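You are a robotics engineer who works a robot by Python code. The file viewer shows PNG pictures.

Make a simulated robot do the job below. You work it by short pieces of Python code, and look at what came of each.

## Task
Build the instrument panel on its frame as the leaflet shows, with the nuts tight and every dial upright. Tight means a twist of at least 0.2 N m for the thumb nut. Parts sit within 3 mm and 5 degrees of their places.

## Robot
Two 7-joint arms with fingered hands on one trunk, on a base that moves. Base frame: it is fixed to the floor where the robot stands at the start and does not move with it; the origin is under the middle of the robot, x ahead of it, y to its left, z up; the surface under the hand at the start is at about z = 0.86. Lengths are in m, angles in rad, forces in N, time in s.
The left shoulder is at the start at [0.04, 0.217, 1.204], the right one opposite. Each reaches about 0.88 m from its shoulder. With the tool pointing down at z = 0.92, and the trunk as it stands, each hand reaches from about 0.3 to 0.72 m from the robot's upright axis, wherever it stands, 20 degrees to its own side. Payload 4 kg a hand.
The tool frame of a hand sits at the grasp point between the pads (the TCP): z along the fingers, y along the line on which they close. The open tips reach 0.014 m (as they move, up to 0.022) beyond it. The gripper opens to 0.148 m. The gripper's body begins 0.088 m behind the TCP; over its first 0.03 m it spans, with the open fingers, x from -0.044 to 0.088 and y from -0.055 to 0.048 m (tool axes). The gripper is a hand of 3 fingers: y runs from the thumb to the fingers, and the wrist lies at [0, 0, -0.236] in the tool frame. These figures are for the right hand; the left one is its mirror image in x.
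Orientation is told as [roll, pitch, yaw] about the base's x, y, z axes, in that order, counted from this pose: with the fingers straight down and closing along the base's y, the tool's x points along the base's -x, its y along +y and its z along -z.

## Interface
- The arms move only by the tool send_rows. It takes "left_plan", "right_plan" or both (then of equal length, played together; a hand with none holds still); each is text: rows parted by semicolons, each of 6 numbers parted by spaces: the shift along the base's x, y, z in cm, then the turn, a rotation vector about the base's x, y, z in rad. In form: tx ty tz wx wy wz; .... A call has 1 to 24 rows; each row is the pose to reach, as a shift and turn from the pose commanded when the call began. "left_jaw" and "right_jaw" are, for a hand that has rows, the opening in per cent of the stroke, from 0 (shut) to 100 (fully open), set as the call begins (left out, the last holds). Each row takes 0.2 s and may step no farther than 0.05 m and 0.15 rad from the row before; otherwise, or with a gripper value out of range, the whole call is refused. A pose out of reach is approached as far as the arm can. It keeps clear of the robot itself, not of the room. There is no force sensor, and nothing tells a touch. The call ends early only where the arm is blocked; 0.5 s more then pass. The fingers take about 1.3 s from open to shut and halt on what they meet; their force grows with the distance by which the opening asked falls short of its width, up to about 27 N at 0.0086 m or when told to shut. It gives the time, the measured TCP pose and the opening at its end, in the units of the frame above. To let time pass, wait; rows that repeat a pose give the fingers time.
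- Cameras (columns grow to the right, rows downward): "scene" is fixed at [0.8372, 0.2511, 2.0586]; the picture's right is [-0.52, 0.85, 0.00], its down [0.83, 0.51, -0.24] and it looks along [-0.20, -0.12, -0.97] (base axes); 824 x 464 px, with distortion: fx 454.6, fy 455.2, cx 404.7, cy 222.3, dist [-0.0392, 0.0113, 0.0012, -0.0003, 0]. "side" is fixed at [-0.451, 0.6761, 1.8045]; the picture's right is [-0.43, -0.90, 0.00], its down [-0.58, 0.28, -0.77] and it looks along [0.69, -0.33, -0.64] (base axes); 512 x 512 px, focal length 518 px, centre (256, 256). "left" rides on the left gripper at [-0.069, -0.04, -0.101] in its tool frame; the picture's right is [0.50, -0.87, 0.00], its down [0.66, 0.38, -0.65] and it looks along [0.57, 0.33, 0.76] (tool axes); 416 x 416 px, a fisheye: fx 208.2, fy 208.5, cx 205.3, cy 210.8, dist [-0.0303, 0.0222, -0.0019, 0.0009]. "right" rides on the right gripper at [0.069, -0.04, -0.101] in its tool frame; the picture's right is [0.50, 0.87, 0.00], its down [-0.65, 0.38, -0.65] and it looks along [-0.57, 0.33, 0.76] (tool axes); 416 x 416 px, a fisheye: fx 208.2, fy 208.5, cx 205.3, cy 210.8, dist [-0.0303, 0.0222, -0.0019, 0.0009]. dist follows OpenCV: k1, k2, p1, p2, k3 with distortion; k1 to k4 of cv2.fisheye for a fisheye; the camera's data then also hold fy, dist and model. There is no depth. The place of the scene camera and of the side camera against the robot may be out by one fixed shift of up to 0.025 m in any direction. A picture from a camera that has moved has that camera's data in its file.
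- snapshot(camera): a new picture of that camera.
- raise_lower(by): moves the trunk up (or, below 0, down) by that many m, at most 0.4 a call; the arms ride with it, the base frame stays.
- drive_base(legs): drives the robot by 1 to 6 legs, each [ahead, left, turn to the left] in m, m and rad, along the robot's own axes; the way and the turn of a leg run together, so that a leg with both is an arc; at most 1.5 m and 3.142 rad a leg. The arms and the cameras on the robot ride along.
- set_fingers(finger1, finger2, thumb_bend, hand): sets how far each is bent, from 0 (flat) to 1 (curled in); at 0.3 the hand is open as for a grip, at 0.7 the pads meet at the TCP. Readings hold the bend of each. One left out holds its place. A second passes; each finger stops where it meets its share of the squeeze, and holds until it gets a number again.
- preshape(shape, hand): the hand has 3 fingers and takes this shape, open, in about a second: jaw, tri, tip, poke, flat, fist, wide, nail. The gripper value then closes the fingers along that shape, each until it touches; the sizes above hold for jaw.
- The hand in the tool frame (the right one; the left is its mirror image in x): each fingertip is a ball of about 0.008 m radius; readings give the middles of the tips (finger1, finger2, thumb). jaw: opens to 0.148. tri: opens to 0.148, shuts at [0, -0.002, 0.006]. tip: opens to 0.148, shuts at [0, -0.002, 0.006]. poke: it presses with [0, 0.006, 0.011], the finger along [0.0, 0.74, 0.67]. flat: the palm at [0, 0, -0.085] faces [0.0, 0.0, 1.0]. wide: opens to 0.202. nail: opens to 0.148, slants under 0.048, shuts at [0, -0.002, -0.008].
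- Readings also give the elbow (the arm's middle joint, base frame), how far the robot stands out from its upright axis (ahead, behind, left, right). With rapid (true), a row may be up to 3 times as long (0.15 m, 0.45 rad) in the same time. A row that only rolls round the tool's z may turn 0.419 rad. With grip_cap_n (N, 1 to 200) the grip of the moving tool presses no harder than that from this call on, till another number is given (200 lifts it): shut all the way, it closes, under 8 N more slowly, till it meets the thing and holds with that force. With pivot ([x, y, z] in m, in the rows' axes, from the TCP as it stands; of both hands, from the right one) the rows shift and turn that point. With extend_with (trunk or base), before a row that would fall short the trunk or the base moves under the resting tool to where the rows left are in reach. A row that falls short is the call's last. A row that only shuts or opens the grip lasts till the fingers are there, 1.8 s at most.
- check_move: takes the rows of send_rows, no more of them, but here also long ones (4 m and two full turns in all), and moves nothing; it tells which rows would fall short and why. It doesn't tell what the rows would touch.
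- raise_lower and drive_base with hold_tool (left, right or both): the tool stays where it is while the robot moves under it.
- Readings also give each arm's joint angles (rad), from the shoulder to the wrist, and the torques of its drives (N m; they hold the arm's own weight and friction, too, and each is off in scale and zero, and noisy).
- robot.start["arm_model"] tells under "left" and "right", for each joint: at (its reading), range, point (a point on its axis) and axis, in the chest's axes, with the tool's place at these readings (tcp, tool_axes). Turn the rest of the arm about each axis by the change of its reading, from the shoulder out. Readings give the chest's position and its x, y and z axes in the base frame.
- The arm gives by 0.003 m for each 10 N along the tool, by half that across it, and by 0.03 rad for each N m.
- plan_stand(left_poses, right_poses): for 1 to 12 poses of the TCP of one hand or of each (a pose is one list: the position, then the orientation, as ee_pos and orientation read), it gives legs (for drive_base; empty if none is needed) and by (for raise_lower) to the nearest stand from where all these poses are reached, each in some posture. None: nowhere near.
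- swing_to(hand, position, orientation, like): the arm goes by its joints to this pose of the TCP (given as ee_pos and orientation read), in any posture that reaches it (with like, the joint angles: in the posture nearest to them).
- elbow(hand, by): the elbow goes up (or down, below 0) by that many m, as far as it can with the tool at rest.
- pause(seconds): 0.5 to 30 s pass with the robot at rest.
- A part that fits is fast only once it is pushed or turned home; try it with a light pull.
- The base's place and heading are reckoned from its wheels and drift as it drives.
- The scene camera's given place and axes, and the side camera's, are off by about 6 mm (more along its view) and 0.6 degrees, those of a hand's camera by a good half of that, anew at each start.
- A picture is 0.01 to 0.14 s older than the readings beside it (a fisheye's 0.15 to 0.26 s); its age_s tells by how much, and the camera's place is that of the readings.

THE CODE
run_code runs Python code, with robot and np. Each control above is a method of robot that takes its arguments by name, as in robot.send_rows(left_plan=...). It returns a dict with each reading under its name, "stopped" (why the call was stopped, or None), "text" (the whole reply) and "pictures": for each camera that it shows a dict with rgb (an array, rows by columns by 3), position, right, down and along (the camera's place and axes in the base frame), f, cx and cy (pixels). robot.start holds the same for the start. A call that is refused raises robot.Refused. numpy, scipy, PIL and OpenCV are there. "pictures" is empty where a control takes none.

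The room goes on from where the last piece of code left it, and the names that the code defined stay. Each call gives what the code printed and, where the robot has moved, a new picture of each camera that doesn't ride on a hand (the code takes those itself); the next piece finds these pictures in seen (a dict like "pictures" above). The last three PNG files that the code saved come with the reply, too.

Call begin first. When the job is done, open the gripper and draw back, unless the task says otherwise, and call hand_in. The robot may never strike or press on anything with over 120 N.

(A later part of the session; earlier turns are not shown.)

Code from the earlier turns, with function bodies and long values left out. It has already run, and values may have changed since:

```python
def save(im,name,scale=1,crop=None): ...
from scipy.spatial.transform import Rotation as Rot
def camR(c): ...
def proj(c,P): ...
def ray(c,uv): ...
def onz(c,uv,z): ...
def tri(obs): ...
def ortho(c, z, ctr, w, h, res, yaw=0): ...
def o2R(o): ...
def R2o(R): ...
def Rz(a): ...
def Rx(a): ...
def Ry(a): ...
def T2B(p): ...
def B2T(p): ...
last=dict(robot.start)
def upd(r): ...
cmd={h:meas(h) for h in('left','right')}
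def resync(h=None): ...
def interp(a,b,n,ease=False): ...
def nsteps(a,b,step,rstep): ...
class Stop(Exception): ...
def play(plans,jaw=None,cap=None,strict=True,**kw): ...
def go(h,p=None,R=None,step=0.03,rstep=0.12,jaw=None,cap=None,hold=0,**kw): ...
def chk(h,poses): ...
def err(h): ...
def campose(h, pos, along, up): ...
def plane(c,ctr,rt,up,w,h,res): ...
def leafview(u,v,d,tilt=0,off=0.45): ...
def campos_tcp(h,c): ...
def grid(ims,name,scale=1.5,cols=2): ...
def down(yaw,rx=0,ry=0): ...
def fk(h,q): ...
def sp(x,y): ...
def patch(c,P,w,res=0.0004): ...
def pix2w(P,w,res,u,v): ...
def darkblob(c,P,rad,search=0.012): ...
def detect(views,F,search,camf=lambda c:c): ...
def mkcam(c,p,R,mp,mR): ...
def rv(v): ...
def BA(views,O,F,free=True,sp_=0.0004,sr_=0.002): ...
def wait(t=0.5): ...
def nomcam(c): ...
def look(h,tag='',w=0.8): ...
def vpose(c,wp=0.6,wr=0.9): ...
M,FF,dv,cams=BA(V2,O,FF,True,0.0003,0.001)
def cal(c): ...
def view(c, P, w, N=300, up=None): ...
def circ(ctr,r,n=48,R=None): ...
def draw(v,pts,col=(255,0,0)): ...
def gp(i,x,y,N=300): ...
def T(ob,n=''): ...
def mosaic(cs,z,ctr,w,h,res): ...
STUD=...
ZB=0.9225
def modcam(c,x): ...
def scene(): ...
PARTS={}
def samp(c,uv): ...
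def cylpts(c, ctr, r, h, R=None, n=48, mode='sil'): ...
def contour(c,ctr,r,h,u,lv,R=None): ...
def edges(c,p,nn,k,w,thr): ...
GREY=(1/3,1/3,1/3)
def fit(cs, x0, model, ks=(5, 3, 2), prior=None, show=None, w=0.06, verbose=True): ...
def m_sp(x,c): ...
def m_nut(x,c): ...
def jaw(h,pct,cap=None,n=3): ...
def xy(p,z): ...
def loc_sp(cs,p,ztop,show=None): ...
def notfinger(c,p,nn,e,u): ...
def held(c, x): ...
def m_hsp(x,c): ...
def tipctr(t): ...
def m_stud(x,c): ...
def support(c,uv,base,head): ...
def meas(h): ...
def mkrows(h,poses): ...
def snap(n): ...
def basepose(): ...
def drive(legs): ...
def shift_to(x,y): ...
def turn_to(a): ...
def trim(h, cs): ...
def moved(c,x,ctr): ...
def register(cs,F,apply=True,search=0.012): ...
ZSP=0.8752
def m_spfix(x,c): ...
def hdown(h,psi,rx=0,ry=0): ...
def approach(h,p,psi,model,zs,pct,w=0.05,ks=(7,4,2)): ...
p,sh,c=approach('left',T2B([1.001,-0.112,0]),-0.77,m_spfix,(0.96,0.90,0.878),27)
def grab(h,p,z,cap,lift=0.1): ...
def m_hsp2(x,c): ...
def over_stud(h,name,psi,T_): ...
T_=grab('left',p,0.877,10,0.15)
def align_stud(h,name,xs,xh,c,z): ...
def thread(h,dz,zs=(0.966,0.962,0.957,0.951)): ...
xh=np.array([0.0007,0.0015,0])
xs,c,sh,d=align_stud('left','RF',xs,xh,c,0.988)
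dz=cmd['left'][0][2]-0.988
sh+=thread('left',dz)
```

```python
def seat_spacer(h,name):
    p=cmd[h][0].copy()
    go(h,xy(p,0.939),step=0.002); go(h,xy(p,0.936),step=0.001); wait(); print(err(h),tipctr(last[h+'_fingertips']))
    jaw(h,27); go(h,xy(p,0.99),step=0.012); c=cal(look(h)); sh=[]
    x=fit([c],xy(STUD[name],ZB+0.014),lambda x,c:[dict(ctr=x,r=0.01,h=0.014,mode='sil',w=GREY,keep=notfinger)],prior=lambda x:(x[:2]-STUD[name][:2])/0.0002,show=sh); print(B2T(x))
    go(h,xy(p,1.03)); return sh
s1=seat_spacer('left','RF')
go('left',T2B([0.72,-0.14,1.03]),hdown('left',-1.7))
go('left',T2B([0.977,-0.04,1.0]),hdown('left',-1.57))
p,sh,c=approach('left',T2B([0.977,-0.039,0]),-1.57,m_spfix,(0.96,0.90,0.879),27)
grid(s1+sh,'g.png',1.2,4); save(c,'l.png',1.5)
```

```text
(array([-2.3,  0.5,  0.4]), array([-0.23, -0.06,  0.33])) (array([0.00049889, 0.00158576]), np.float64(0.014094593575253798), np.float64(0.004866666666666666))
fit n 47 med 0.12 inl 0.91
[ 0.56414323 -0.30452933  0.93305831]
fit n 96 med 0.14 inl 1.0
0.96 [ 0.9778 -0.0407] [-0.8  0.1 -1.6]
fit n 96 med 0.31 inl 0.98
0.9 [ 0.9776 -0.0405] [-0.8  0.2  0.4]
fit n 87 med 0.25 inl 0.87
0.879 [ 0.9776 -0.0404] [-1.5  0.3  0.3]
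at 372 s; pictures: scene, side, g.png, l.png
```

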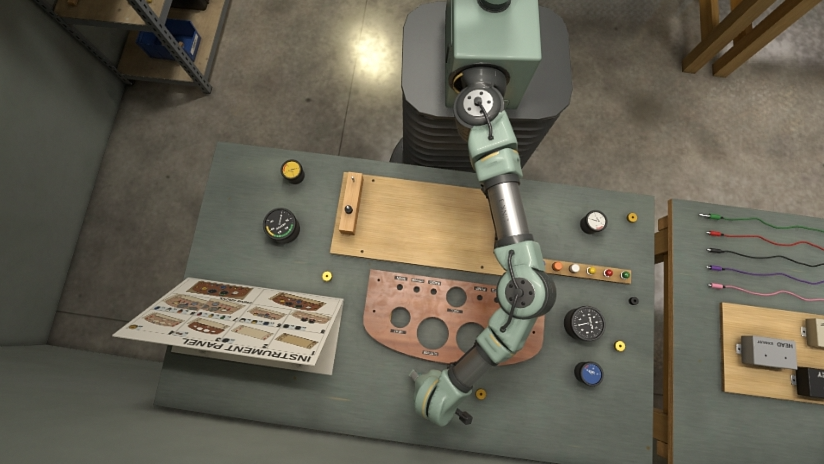

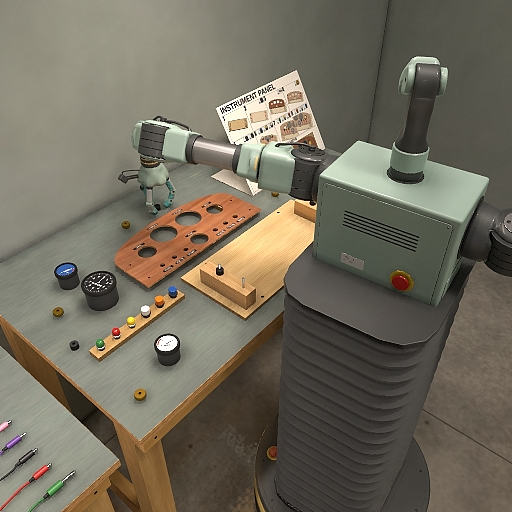

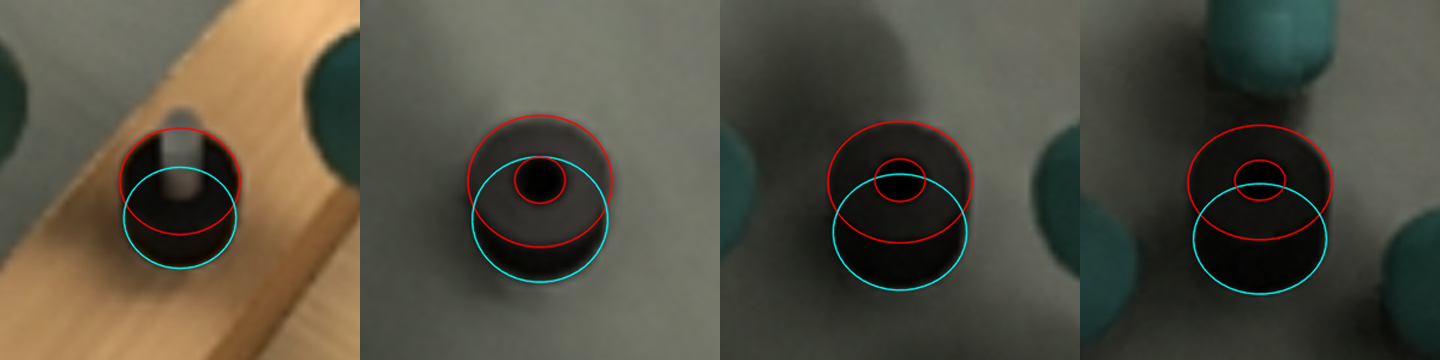

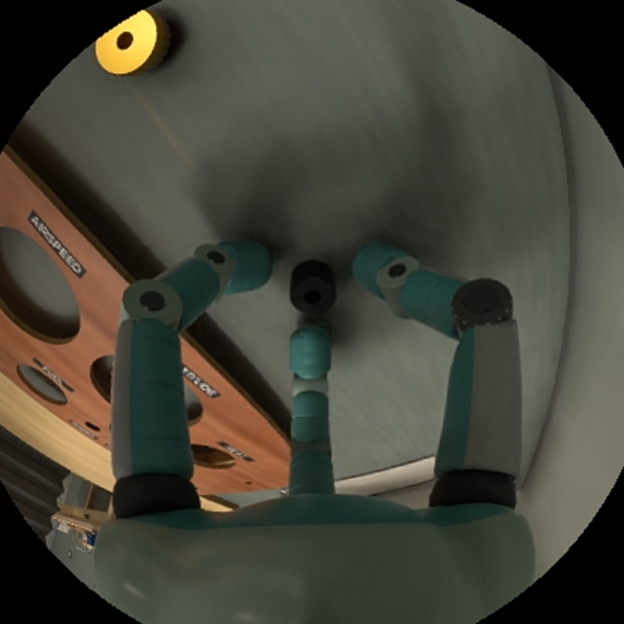

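```python
cmd['left']=(cmd['left'][0]+[-0.001,0.0002,-0.0003],cmd['left'][1])
def vpose(c,wp=0.55,wr=0.9):
    h=c['h']; p0=c['cmd'][0]+c['off']; R0_=c['cmd'][1]; pc,Rc=campos_tcp(h,c)
    dp=(c['meas'][0]+pc)/2-p0; dr=(Rot.from_matrix(c['meas'][1]@R0_.T).as_rotvec()+Rot.from_matrix(Rc@R0_.T).as_rotvec())/2
    n=np.linalg.norm(dp); wp=max(wp,1-0.0012/max(n,1e-9))
    return p0+wp*dp,rv(wr*dr)@R0_
T_=grab('left',p,0.876,10,0.15)
go('left',T2B([0.72,-0.14,1.03]),hdown('left',-1.7))
xs,xh,c=over_stud('left','RN',-2.0,T_)
```

```text
grip 0.0169 [-1.6 -1.1  0. ]
lifted 0.017 (array([-0.0001    , -0.00044163]), np.float64(0.015079605710482905), np.float64(0.005)) (array([-0.00048644, -0.00067656]), np.float64(0.014870845235800375), np.float64(0.0052))
fit n 36 med 0.47 inl 0.58
stud dev [-0.95  1.2   0.  ]
fit n 88 med 0.34 inl 0.75
tips [-0.35762784 -0.59824952] held [-0.35794957 -1.1892467   0.07483268] err [-0.13811278 -0.78694573 -0.12717445] [1.237, 1.059, -1.084, 2.433, -2.367, 2.288, 1.552]
at 387 s; pictures: scene, side, g.png
```

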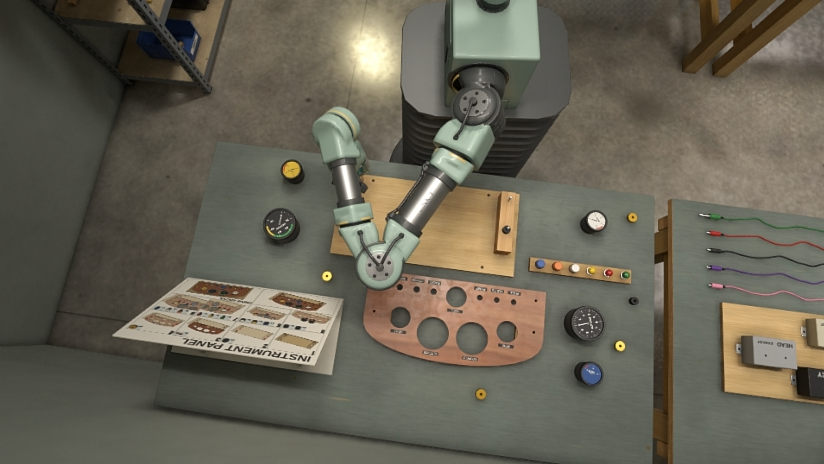

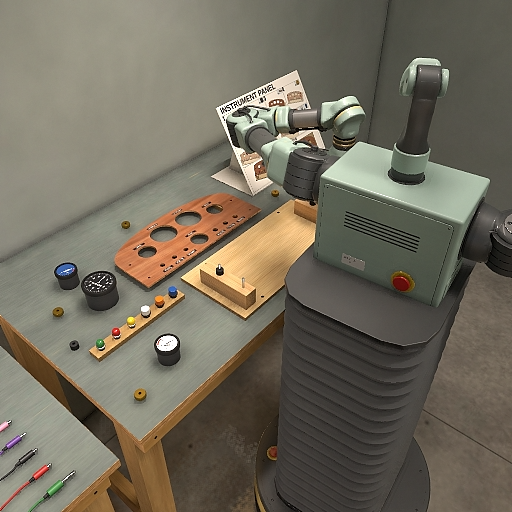

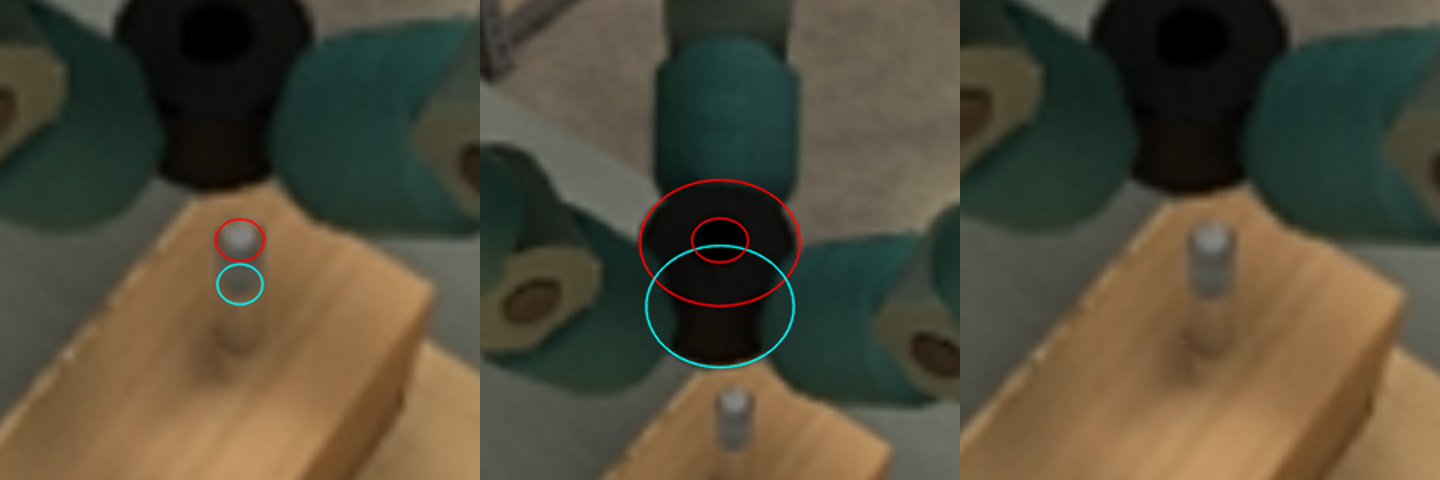

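```python
xs,c,sh,d=align_stud('left','RN',xs,xh,c,0.991)
go('left',cmd['left'][0]+xy(d,0)*0.8)
sh+=thread('left',0); grid(sh,'g.png',1.3,3)
```

```text
fit n 36 med 0.45 inl 0.53
moved; rest [-0.93 -0.33 -0.19] stud [-1.65  0.8   0.  ]
0.966 [-0.6 -0.8  0.6] (array([-0.00031894, -0.00029074]), np.float64(0.015243352528261601), np.float64(0.005066666666666667)) 0.0164
0.962 [-0.4 -0.4  0.5] (array([-0.00031894, -0.00029074]), np.float64(0.015243352528261601), np.float64(0.005066666666666667)) 0.0164
0.957 [-0.9 -0.7  0.4] (array([-0.00103168, -0.00104253]), np.float64(0.01456080588744421), np.float64(0.0048)) 0.0167
0.951 [-0.8 -0.5  0.4] (array([-0.00011541, -0.0004673 ]), np.float64(0.015054802301503254), np.float64(0.0052)) 0.0167
at 399 s; pictures: scene, side, g.png
```

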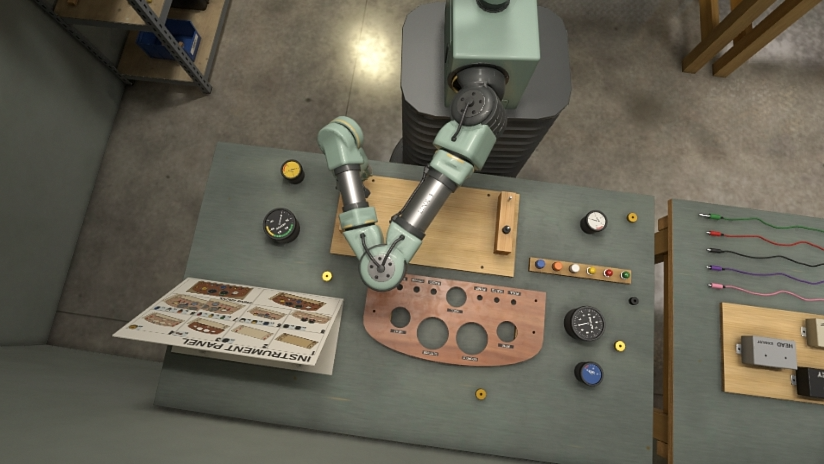

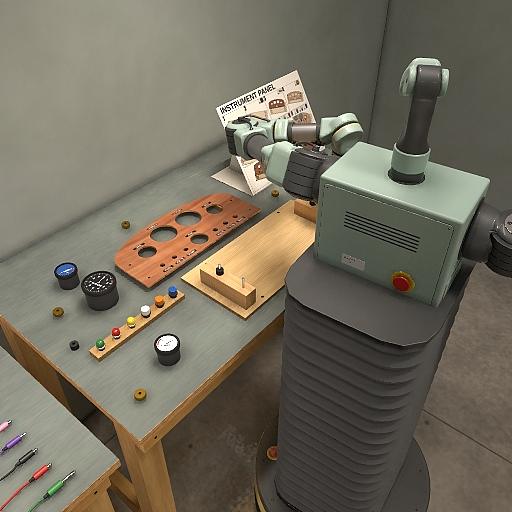

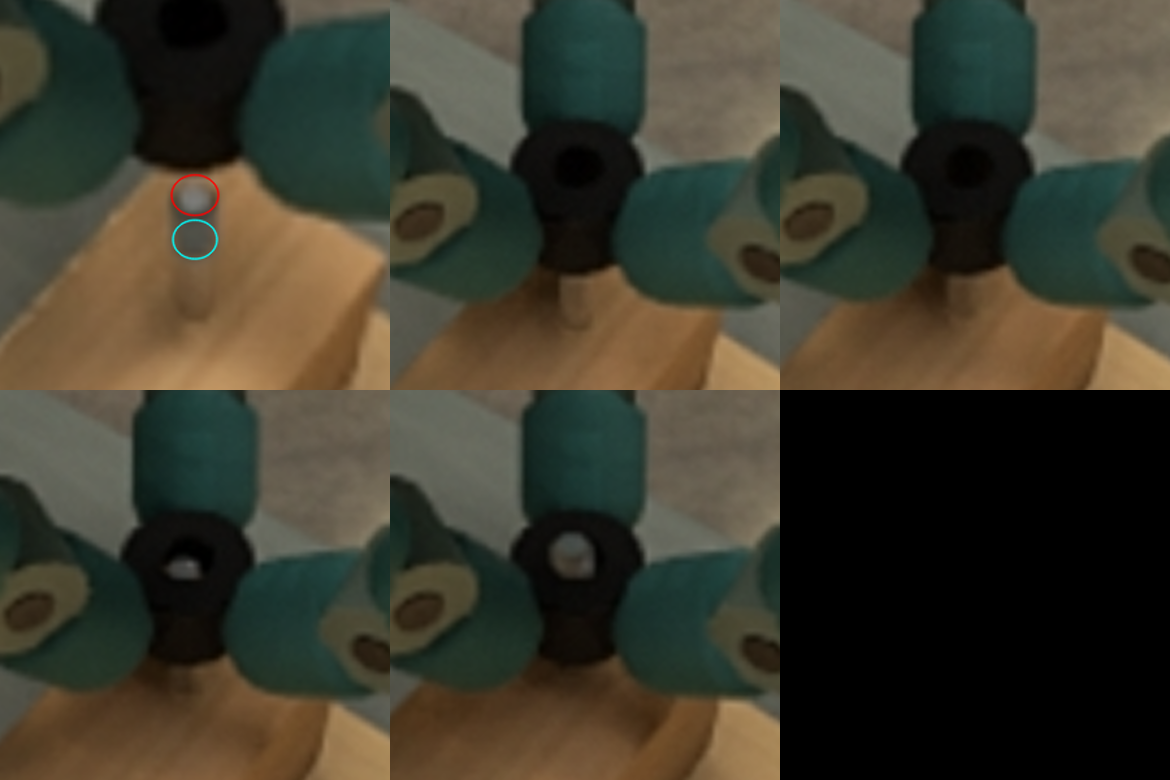

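```python
s1=seat_spacer('left','RN')
go('left',T2B([0.72,-0.14,1.03]),hdown('left',-1.7))
NV=[]
for x,y,z,psi in[(0.92,0.06,0.93,0.6),(0.97,0.1,0.92,-1.57),(0.99,0.02,0.91,-3.1+0.0),(0.975,0.087,0.93,-0.3)]:
    if psi<-3: continue
    go('left',T2B([x,y,max(z,0.96)]),hdown('left',psi)); go('left',T2B([x,y,z])); NV.append(cal(look('left'))); print(last['left_joint angles'])
N3=T2B([0.979,0.088,0.875])
vs=[view(c,N3,0.05) for c in NV]+[view(cams[11],PARTS['n4'],0.05),view(cams[3],PARTS['n4'],0.05),view(c,PARTS['n4'],0.05)]
grid(vs+s1,'g.png',1.3,4)
```

```text
(array([-0.7, -0.5,  0.7]), array([-0.11,  0.  ,  0.21])) (array([-0.00011541, -0.0004673 ]), np.float64(0.015054802301503254), np.float64(0.0052))
fit n 46 med 0.09 inl 0.93
[ 0.48463958 -0.30468037  0.93335412]
[1.58, 2.241, -1.735, 1.463, -2.075, 1.695, 2.347]
[1.431, 2.133, -1.841, 1.126, -1.758, 1.492, -0.019]
[1.506, 2.107, -1.819, 1.094, -1.864, 1.571, 1.237]
at 426 s; pictures: scene, side, g.png
```

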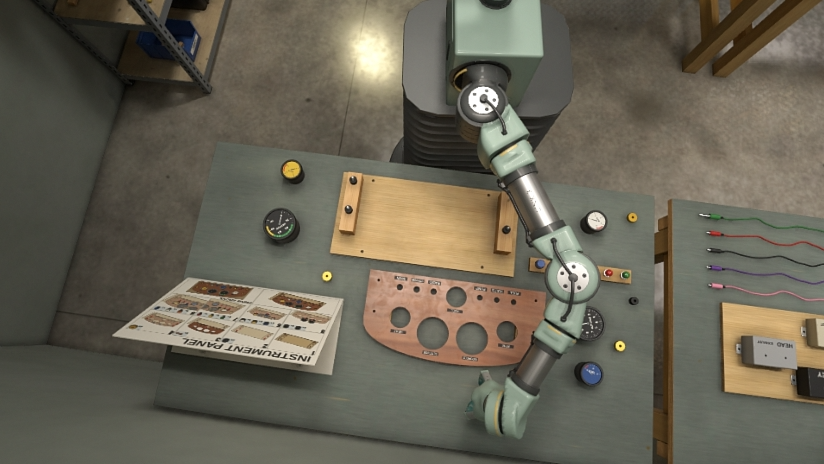

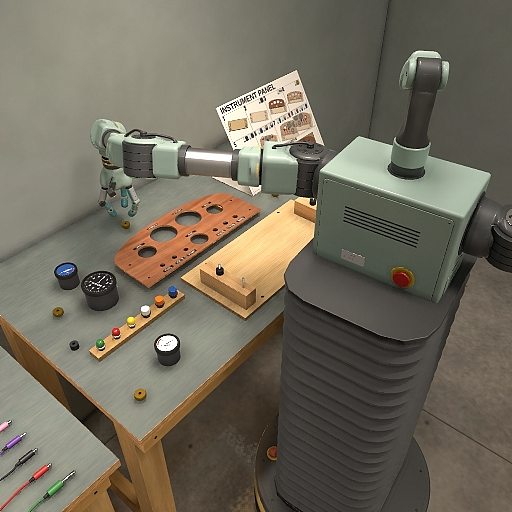

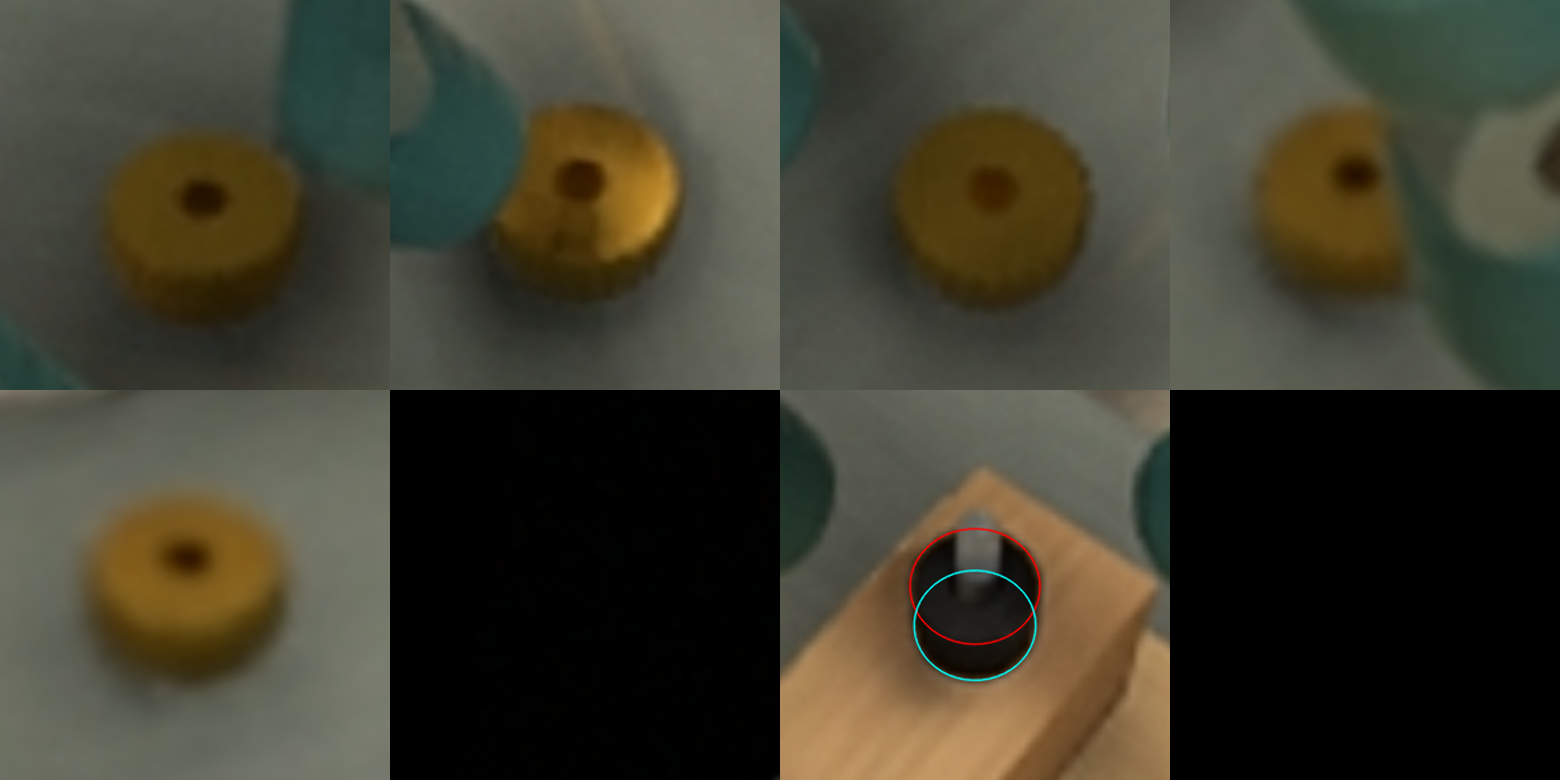

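```python
def m_nut(x,c): return [dict(ctr=x[:3],r=x[3],h=x[4],mode='sil',w=(-0.4,-0.3,0.9),thr=2,keep=notfinger),dict(ctr=x[:3],r=x[5],w=(.3,.7,0),thr=2,k=3)]
n=tri([(vs[0],np.array([203,199])/1.3),(vs[1],np.array([579-390,181])/1.3),(vs[2],np.array([993-780,188])/1.3)]); print(B2T(n[0]),n[1])
sh=[]; x=fit(NV,list(n[0])+[0.013,0.01,0.003],m_nut,ks=(4,2),show=sh,w=0.04); print(B2T(x[:3]),x[3:]); N3=x
ZN=x[2]
def m_nutfix(x,c): return m_nut(np.r_[x,ZN,0.0129,0.0098,0.003],c)
p,s2,c=approach('left',N3,-1.3,m_nutfix,(0.93,0.90,0.880),31,ks=(4,2))
grid(sh+s2,'g.png',1.2,3)
```

```text
[0.97841494 0.08610977 0.87515072] [array([3.5, 0.4]), array([ 3.5, -0.3]), array([-3.8, -0.3])]
fit n 281 med 0.29 inl 0.79
[0.97825251 0.08622157 0.87535754] [0.01179497 0.01084353 0.00308625]
fit n 96 med 0.35 inl 0.6
0.93 [0.9783 0.0854] [ 0.2  0.1 -1.2]
fit n 96 med 0.39 inl 0.62
0.9 [0.9786 0.0847] [0.2 0.2 1.6]
fit n 96 med 0.5 inl 0.59
0.88 [0.978 0.085] [-1.  -0.2  1. ]
at 434 s; pictures: scene, side, g.png
```

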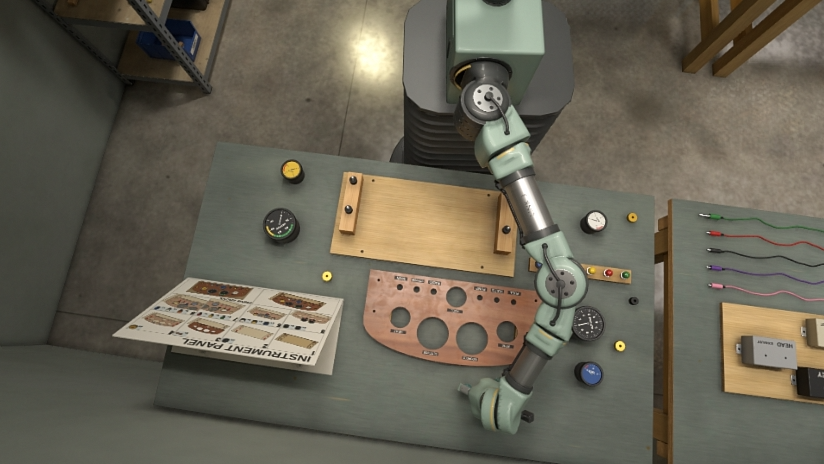

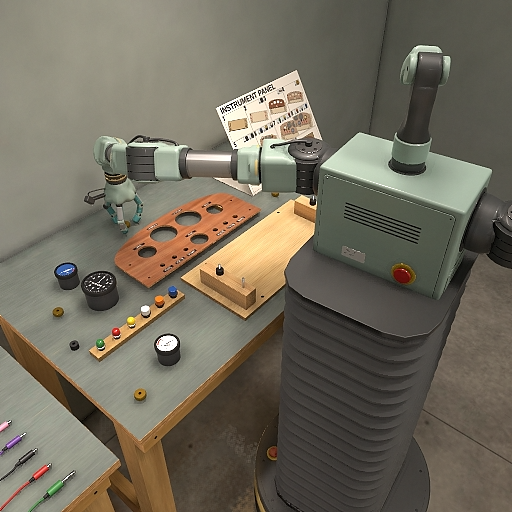

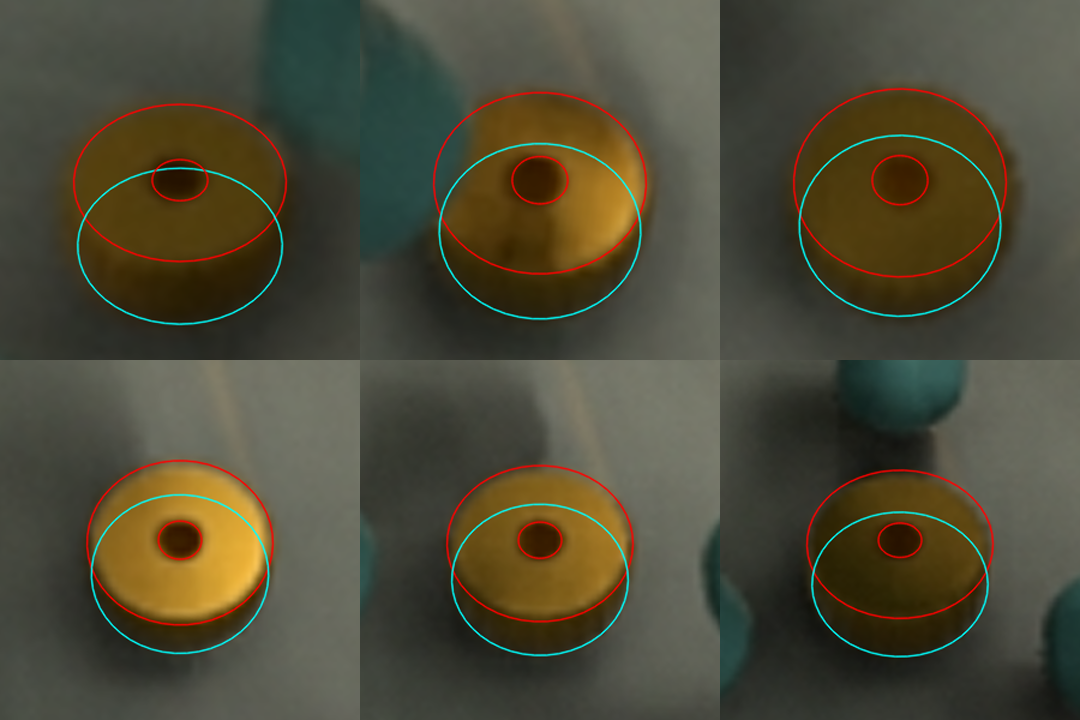

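```python
ZN=0.876
def m_nutfix(x,c): return m_nut(np.r_[x,ZN,0.0123,0.0102,0.003],c)
T_=grab('left',p,0.8767,10,0.15)
c=cal(look('left')); s1=[view(c,c['tcp'],0.06)]
go('left',T2B([0.72,-0.14,1.03]),hdown('left',-1.3))
S3=T2B([0.535,-0.40,0])
print(chk('left',[(xy(S3,1.03),hdown('left',-1.15)),(xy(S3,0.877),hdown('left',-1.15))]))
print(chk('left',[(xy(S3,1.03),hdown('left',-2.2)),(xy(S3,1.03),hdown('left',-3.14)),(xy(S3,0.877),hdown('left',-3.14))]))
grid(s1,'g.png',1.5,1)
```

```text
grip 0.0218 [0.7 0.7 0.4]
lifted 0.0205 (array([0.00022063, 0.00019778]), np.float64(0.01770068356995605), np.float64(0.005266666666666666)) (array([ 0.00020286, -0.00048405]), np.float64(0.01804967513099555), np.float64(0.0061333333333333335))
every row is in reach
left fingertips at the last pose, as now bent (base frame): [[0.638, -0.132, 0.871], [0.661, -0.153, 0.872], [0.666, -0.122, 0.871]]
every row is in reach
left fingertips at the last pose, as now bent (base frame): [[0.665, -0.122, 0.871], [0.636, -0.134, 0.872], [0.662, -0.152, 0.871]]
at 444 s; pictures: scene, side, g.png
```

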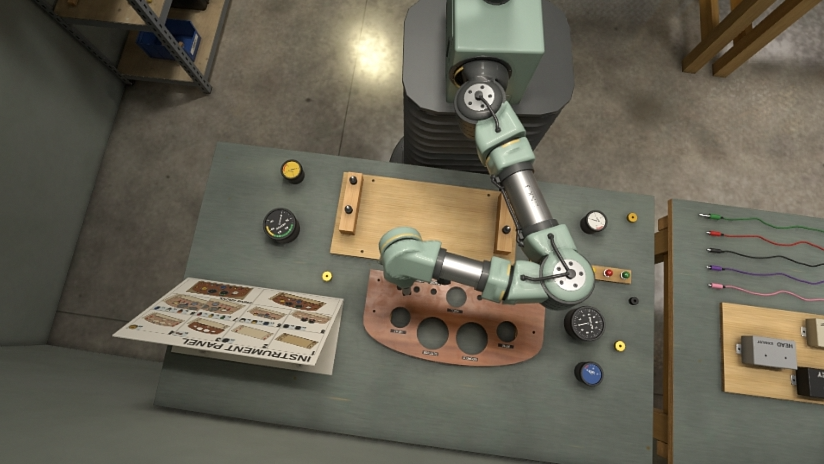

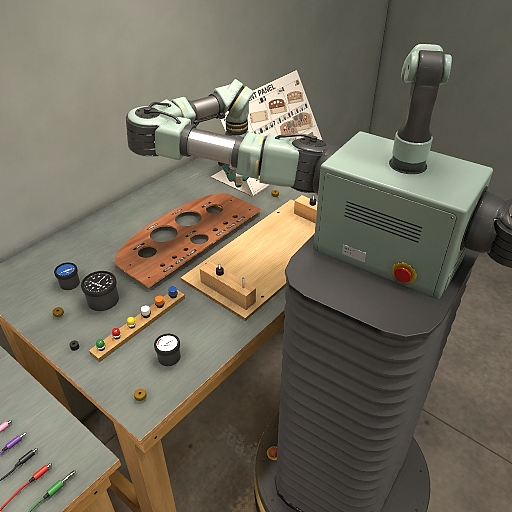

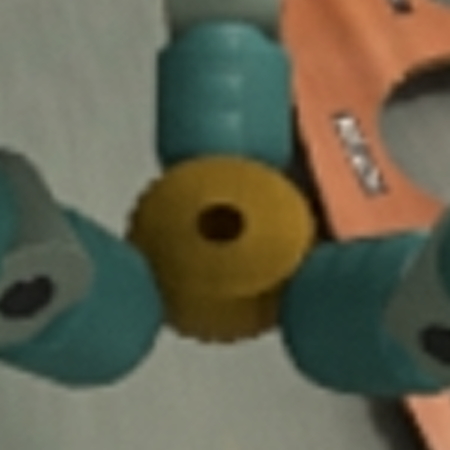

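```python
go('left',xy(S3,1.03),hdown('left',-2.3)); go('left',R=hdown('left',-3.14))
go('left',xy(S3,0.94),step=0.02); c=cal(look('left')); save(c,'l.png',1.5)
go('left',xy(S3,0.885),step=0.012); go('left',xy(S3,0.8768),step=0.002); wait(); print(err('left'),tipctr(last['left_fingertips']))
jaw('left',30); go('left',xy(S3,0.92),step=0.012); c=cal(look('left')); sh=[]
N3=fit([c],S3[:2],m_nutfix,show=sh); print(B2T(xy(N3,0)))
go('left',xy(S3,1.04),step=0.025); grid(sh,'g.png',1.3,1)
```

```text
(array([-0.4,  0.1, -0.4]), array([0.03, 0.2 , 0.1 ])) (array([ 4.13250111e-04, -9.84886650e-05]), np.float64(0.01767528718854746), np.float64(0.005066666666666666))
fit n 96 med 0.23 inl 0.74
[ 0.53437513 -0.40081072  0.        ]
at 460 s; pictures: scene, side, l.png, g.png
```

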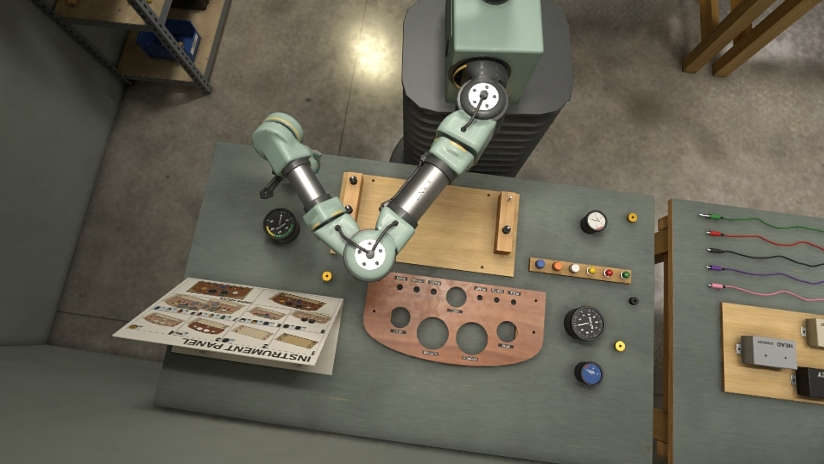

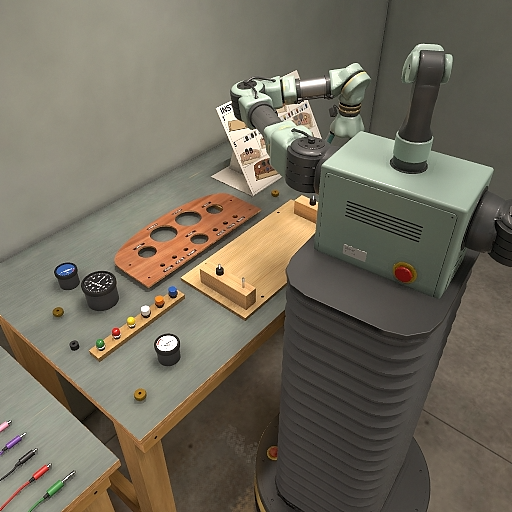

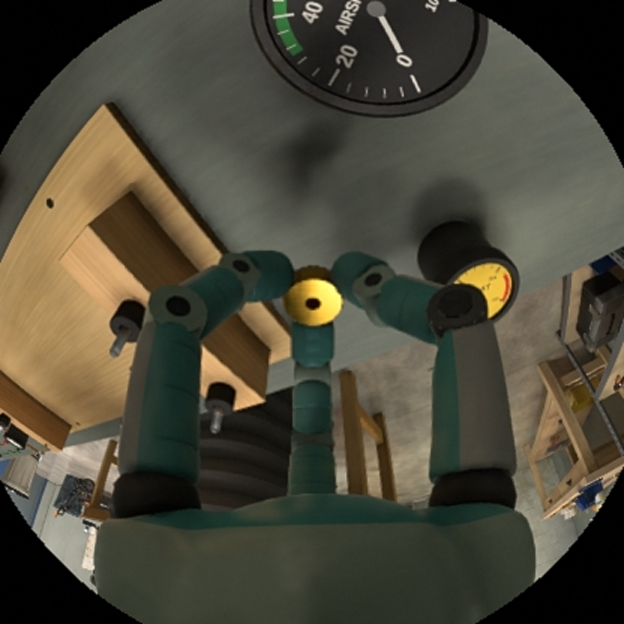

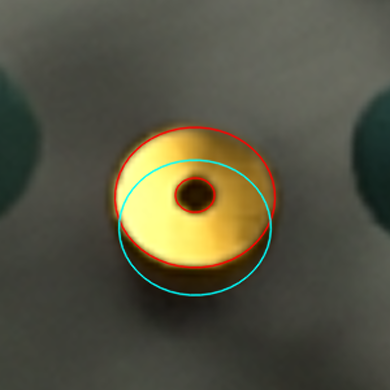

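```python
go('left',T2B([0.54,-0.38,1.13]),hdown('left',-2.0))
shift_to(0.14,0.215); turn_to(-35)
print(B2T(cmd['left'][0]),B2T(cmd['right'][0]))
cs=[]
for x,y,z,yw in[(0.68,0.06,1.05,-0.9),(0.60,0.04,1.04,-1.5),(0.72,0.12,1.03,-0.2)]:
    go('left',T2B([x,y,z]),down(np.pi+yw),jaw=100); cs.append(look('left')); print(last['left_joint angles'],last['left_elbow'])
trim('left',cs); register(cs,FF,search=0.02); print(basepose())
```

```text
base [0.136 0.218] -84.4
base [0.136 0.214] -35.1
[0.65512892 0.23436777 1.1275    ] [ 0.32034262 -0.20492247  1.1216    ]
[1.475, 0.593, -1.255, 1.627, -2.501, 2.323, 1.433] [0.4515, 0.5796, 1.2195]
[1.485, 0.531, -1.316, 1.836, -2.4, 2.253, 1.169] [0.4589, 0.5559, 1.22]
[1.447, 0.745, -1.255, 1.63, -2.473, 2.274, 2.014] [0.4256, 0.6305, 1.2076]
trim left [-0.6 -0.8  1.6] [ 2.3  0.8 -3.2]
register 30 ['hLF', 'hLN', 'hRF', 'hRN', 'k1', 'k2', 'k3', 'k4', 'k5', 'k6', 'sLF', 'sLN', 'sRF'] [ 2.89  6.16 11.61  0.28] res 0.14 0.55
(array([0.13768976, 0.21372833]), np.float64(-0.601099360286513))
at 479 s; pictures: scene, side
```

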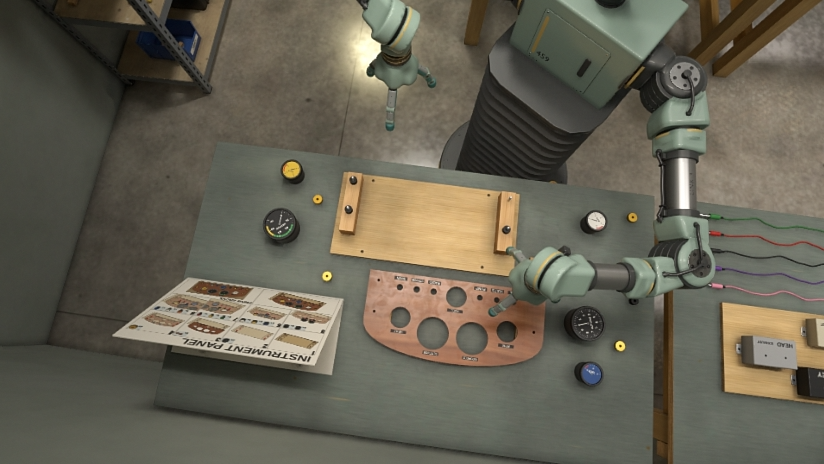

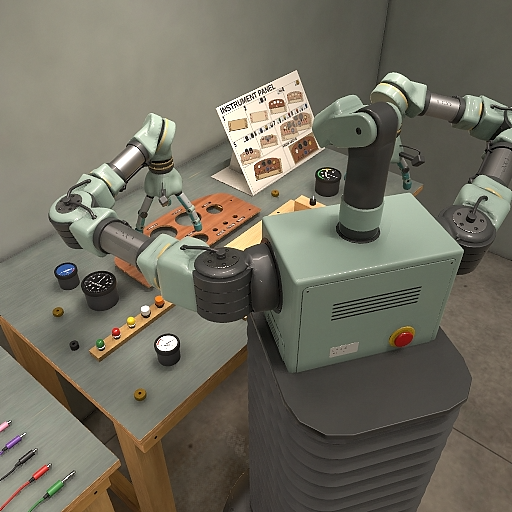

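```python
go('left',T2B([0.70,0.465,1.03]),hdown('left',-1.13),jaw=27)
p,sh,c=approach('left',T2B([0.700,0.466,0]),-1.13,m_spfix,(0.96,0.91,0.879),27)
grid(sh,'g.png',1.2,4); save(c,'l.png',1.5)
```

```text
fit n 96 med 0.18 inl 1.0
0.96 [0.7002 0.4666] [-0.5  1.   3.2]
fit n 96 med 0.25 inl 1.0
0.91 [0.7001 0.4666] [-0.8 -0.2  0.6]
fit n 84 med 0.21 inl 1.0
0.879 [0.7002 0.4666] [-0.2  0.3  0.6]
at 490 s; pictures: scene, side, g.png, l.png
```

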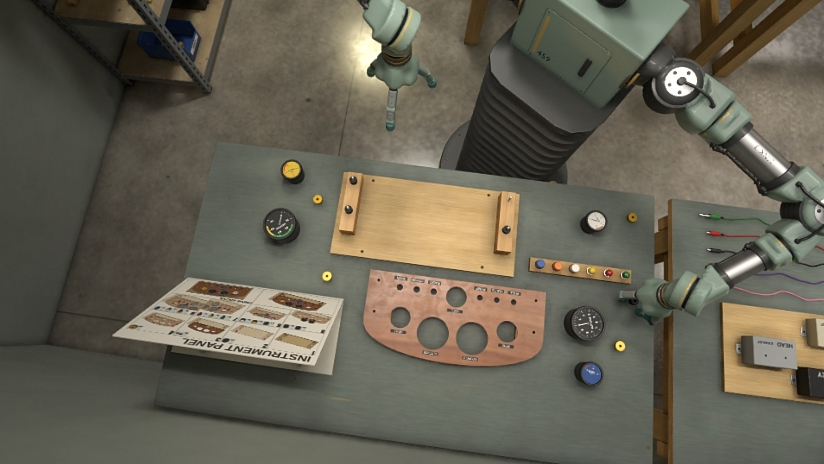

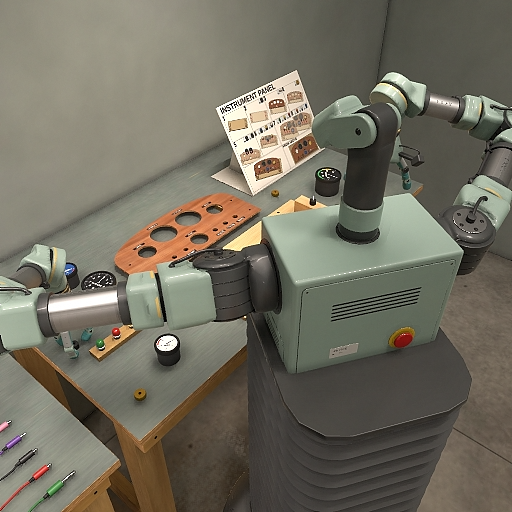

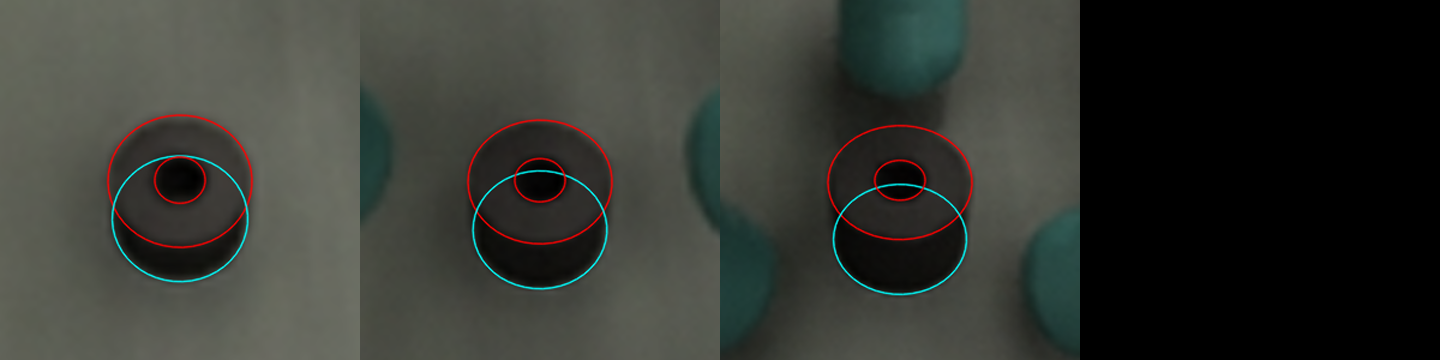

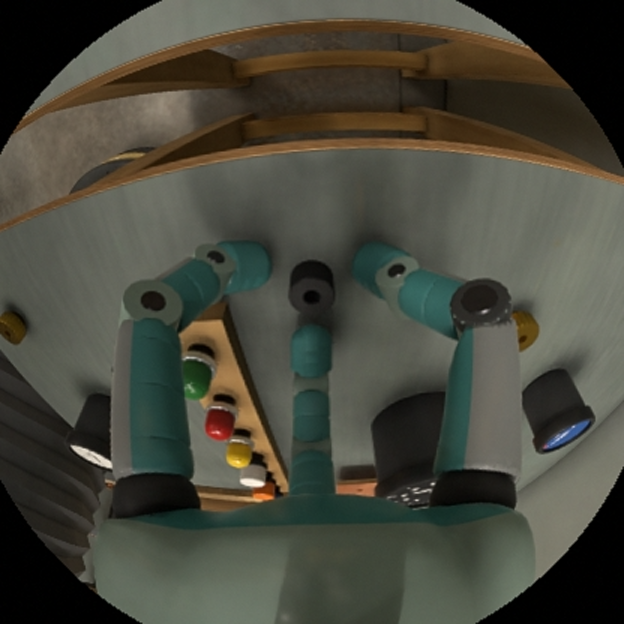

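```python
print(last['left_elbow'],last['chest position'],last['trunk travel left (down, up)'])
T_=grab('left',p,0.8757,10,0.16)
go('left',T2B([0.58,0.25,1.035]),hdown('left',-1.6))
xs,xh,c=over_stud('left','LN',-1.8,T_)
```

```text
[0.1897, 0.81, 1.2228] [0.0362, 0.2487, 1.2325] [-0.403, 0.102]
grip 0.0155 [-0.5  0.8 -0.2]
lifted 0.0153 (array([ 6.76773352e-05, -1.48895756e-03]), np.float64(0.014611078196637447), np.float64(0.005933333333333333)) (array([ 0.00012796, -0.00134052]), np.float64(0.014759501983820051), np.float64(0.005833333333333334))
fit n 36 med 0.54 inl 0.53
stud dev [0.82 0.6  0.  ]
fit n 86 med 0.2 inl 0.86
tips [ 0.22410982 -1.34901789] held [ 0.45247256 -1.75617258 -0.47615355] err [-0.64169466  0.61770194  1.2374037 ] [1.347, 0.546, -1.311, 2.328, -2.433, 2.267, 1.306]
at 505 s; pictures: scene, side, g.png
```

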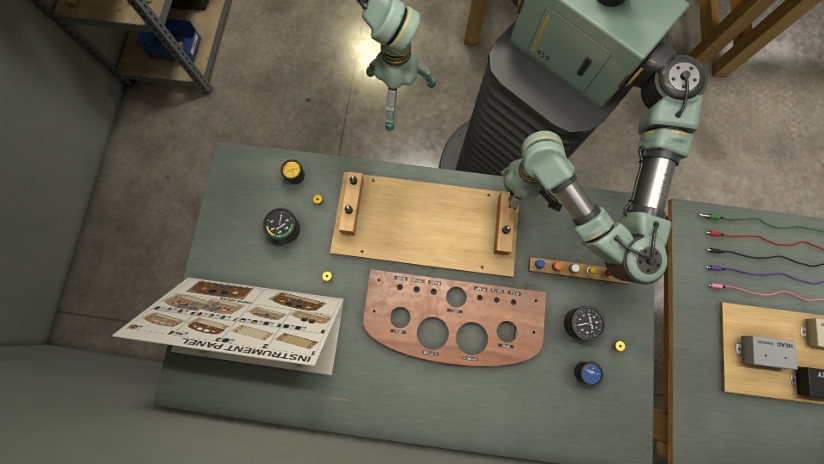

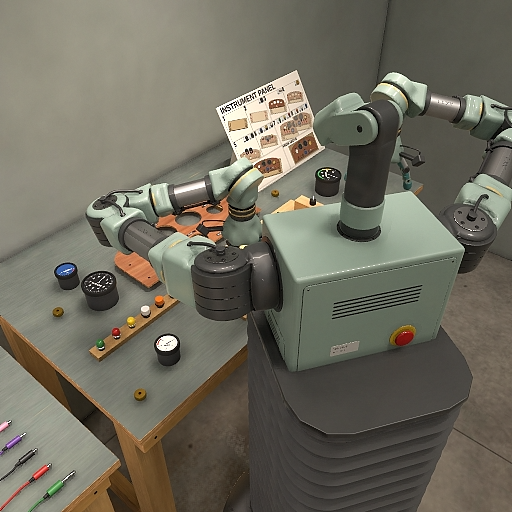

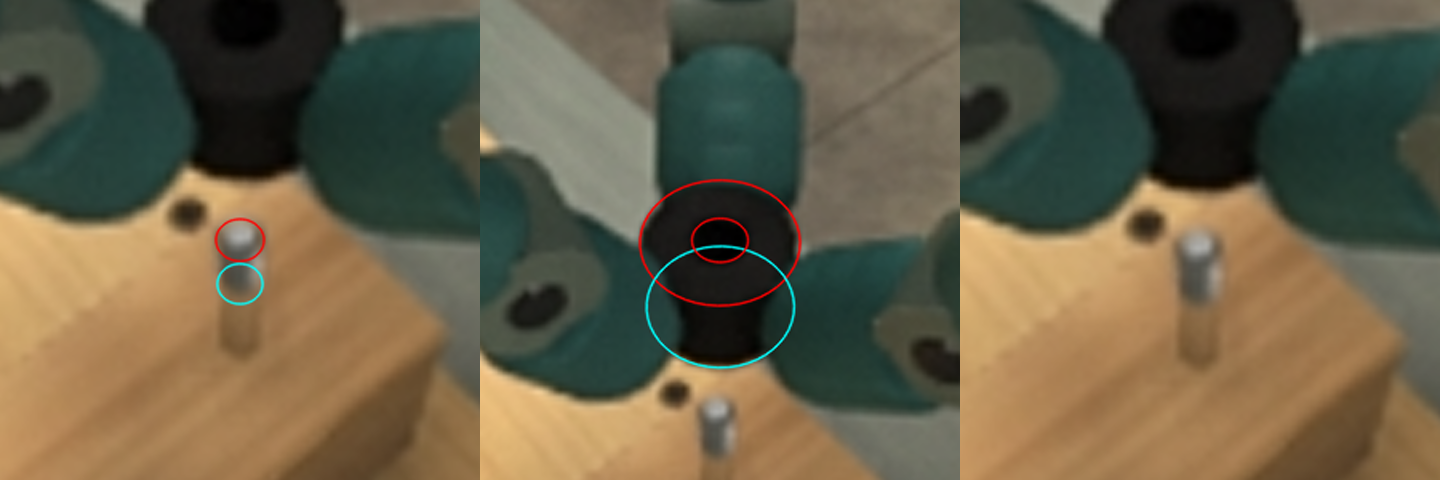

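```python
xs,c,sh,d=align_stud('left','LN',xs,xh,c,0.991)
go('left',cmd['left'][0]+xy(d,0)*0.7)
sh+=thread('left',-0.0005); grid(sh,'g.png',1.3,3)
```

```text
fit n 36 med 0.51 inl 0.53
moved; rest [0.37 1.15 0.76] stud [1.17 1.39 0.  ]
0.966 [-0.4  0.3 -0.4] (array([ 0.0005181, -0.0012434]), np.float64(0.014769539092527541), np.float64(0.0056)) 0.0163
0.962 [-0.6 -0.3 -0.9] (array([ 0.0005181, -0.0012434]), np.float64(0.014769539092527541), np.float64(0.0056)) 0.0163
0.957 [-0.3 -0.2 -0.5] (array([ 0.0006199 , -0.00119294]), np.float64(0.014824552858357248), np.float64(0.0059)) 0.0161
0.951 [-0.4 -0.5 -0.5] (array([ 0.0006199 , -0.00119294]), np.float64(0.014824552858357248), np.float64(0.0059)) 0.0161
at 516 s; pictures: scene, side, g.png
```

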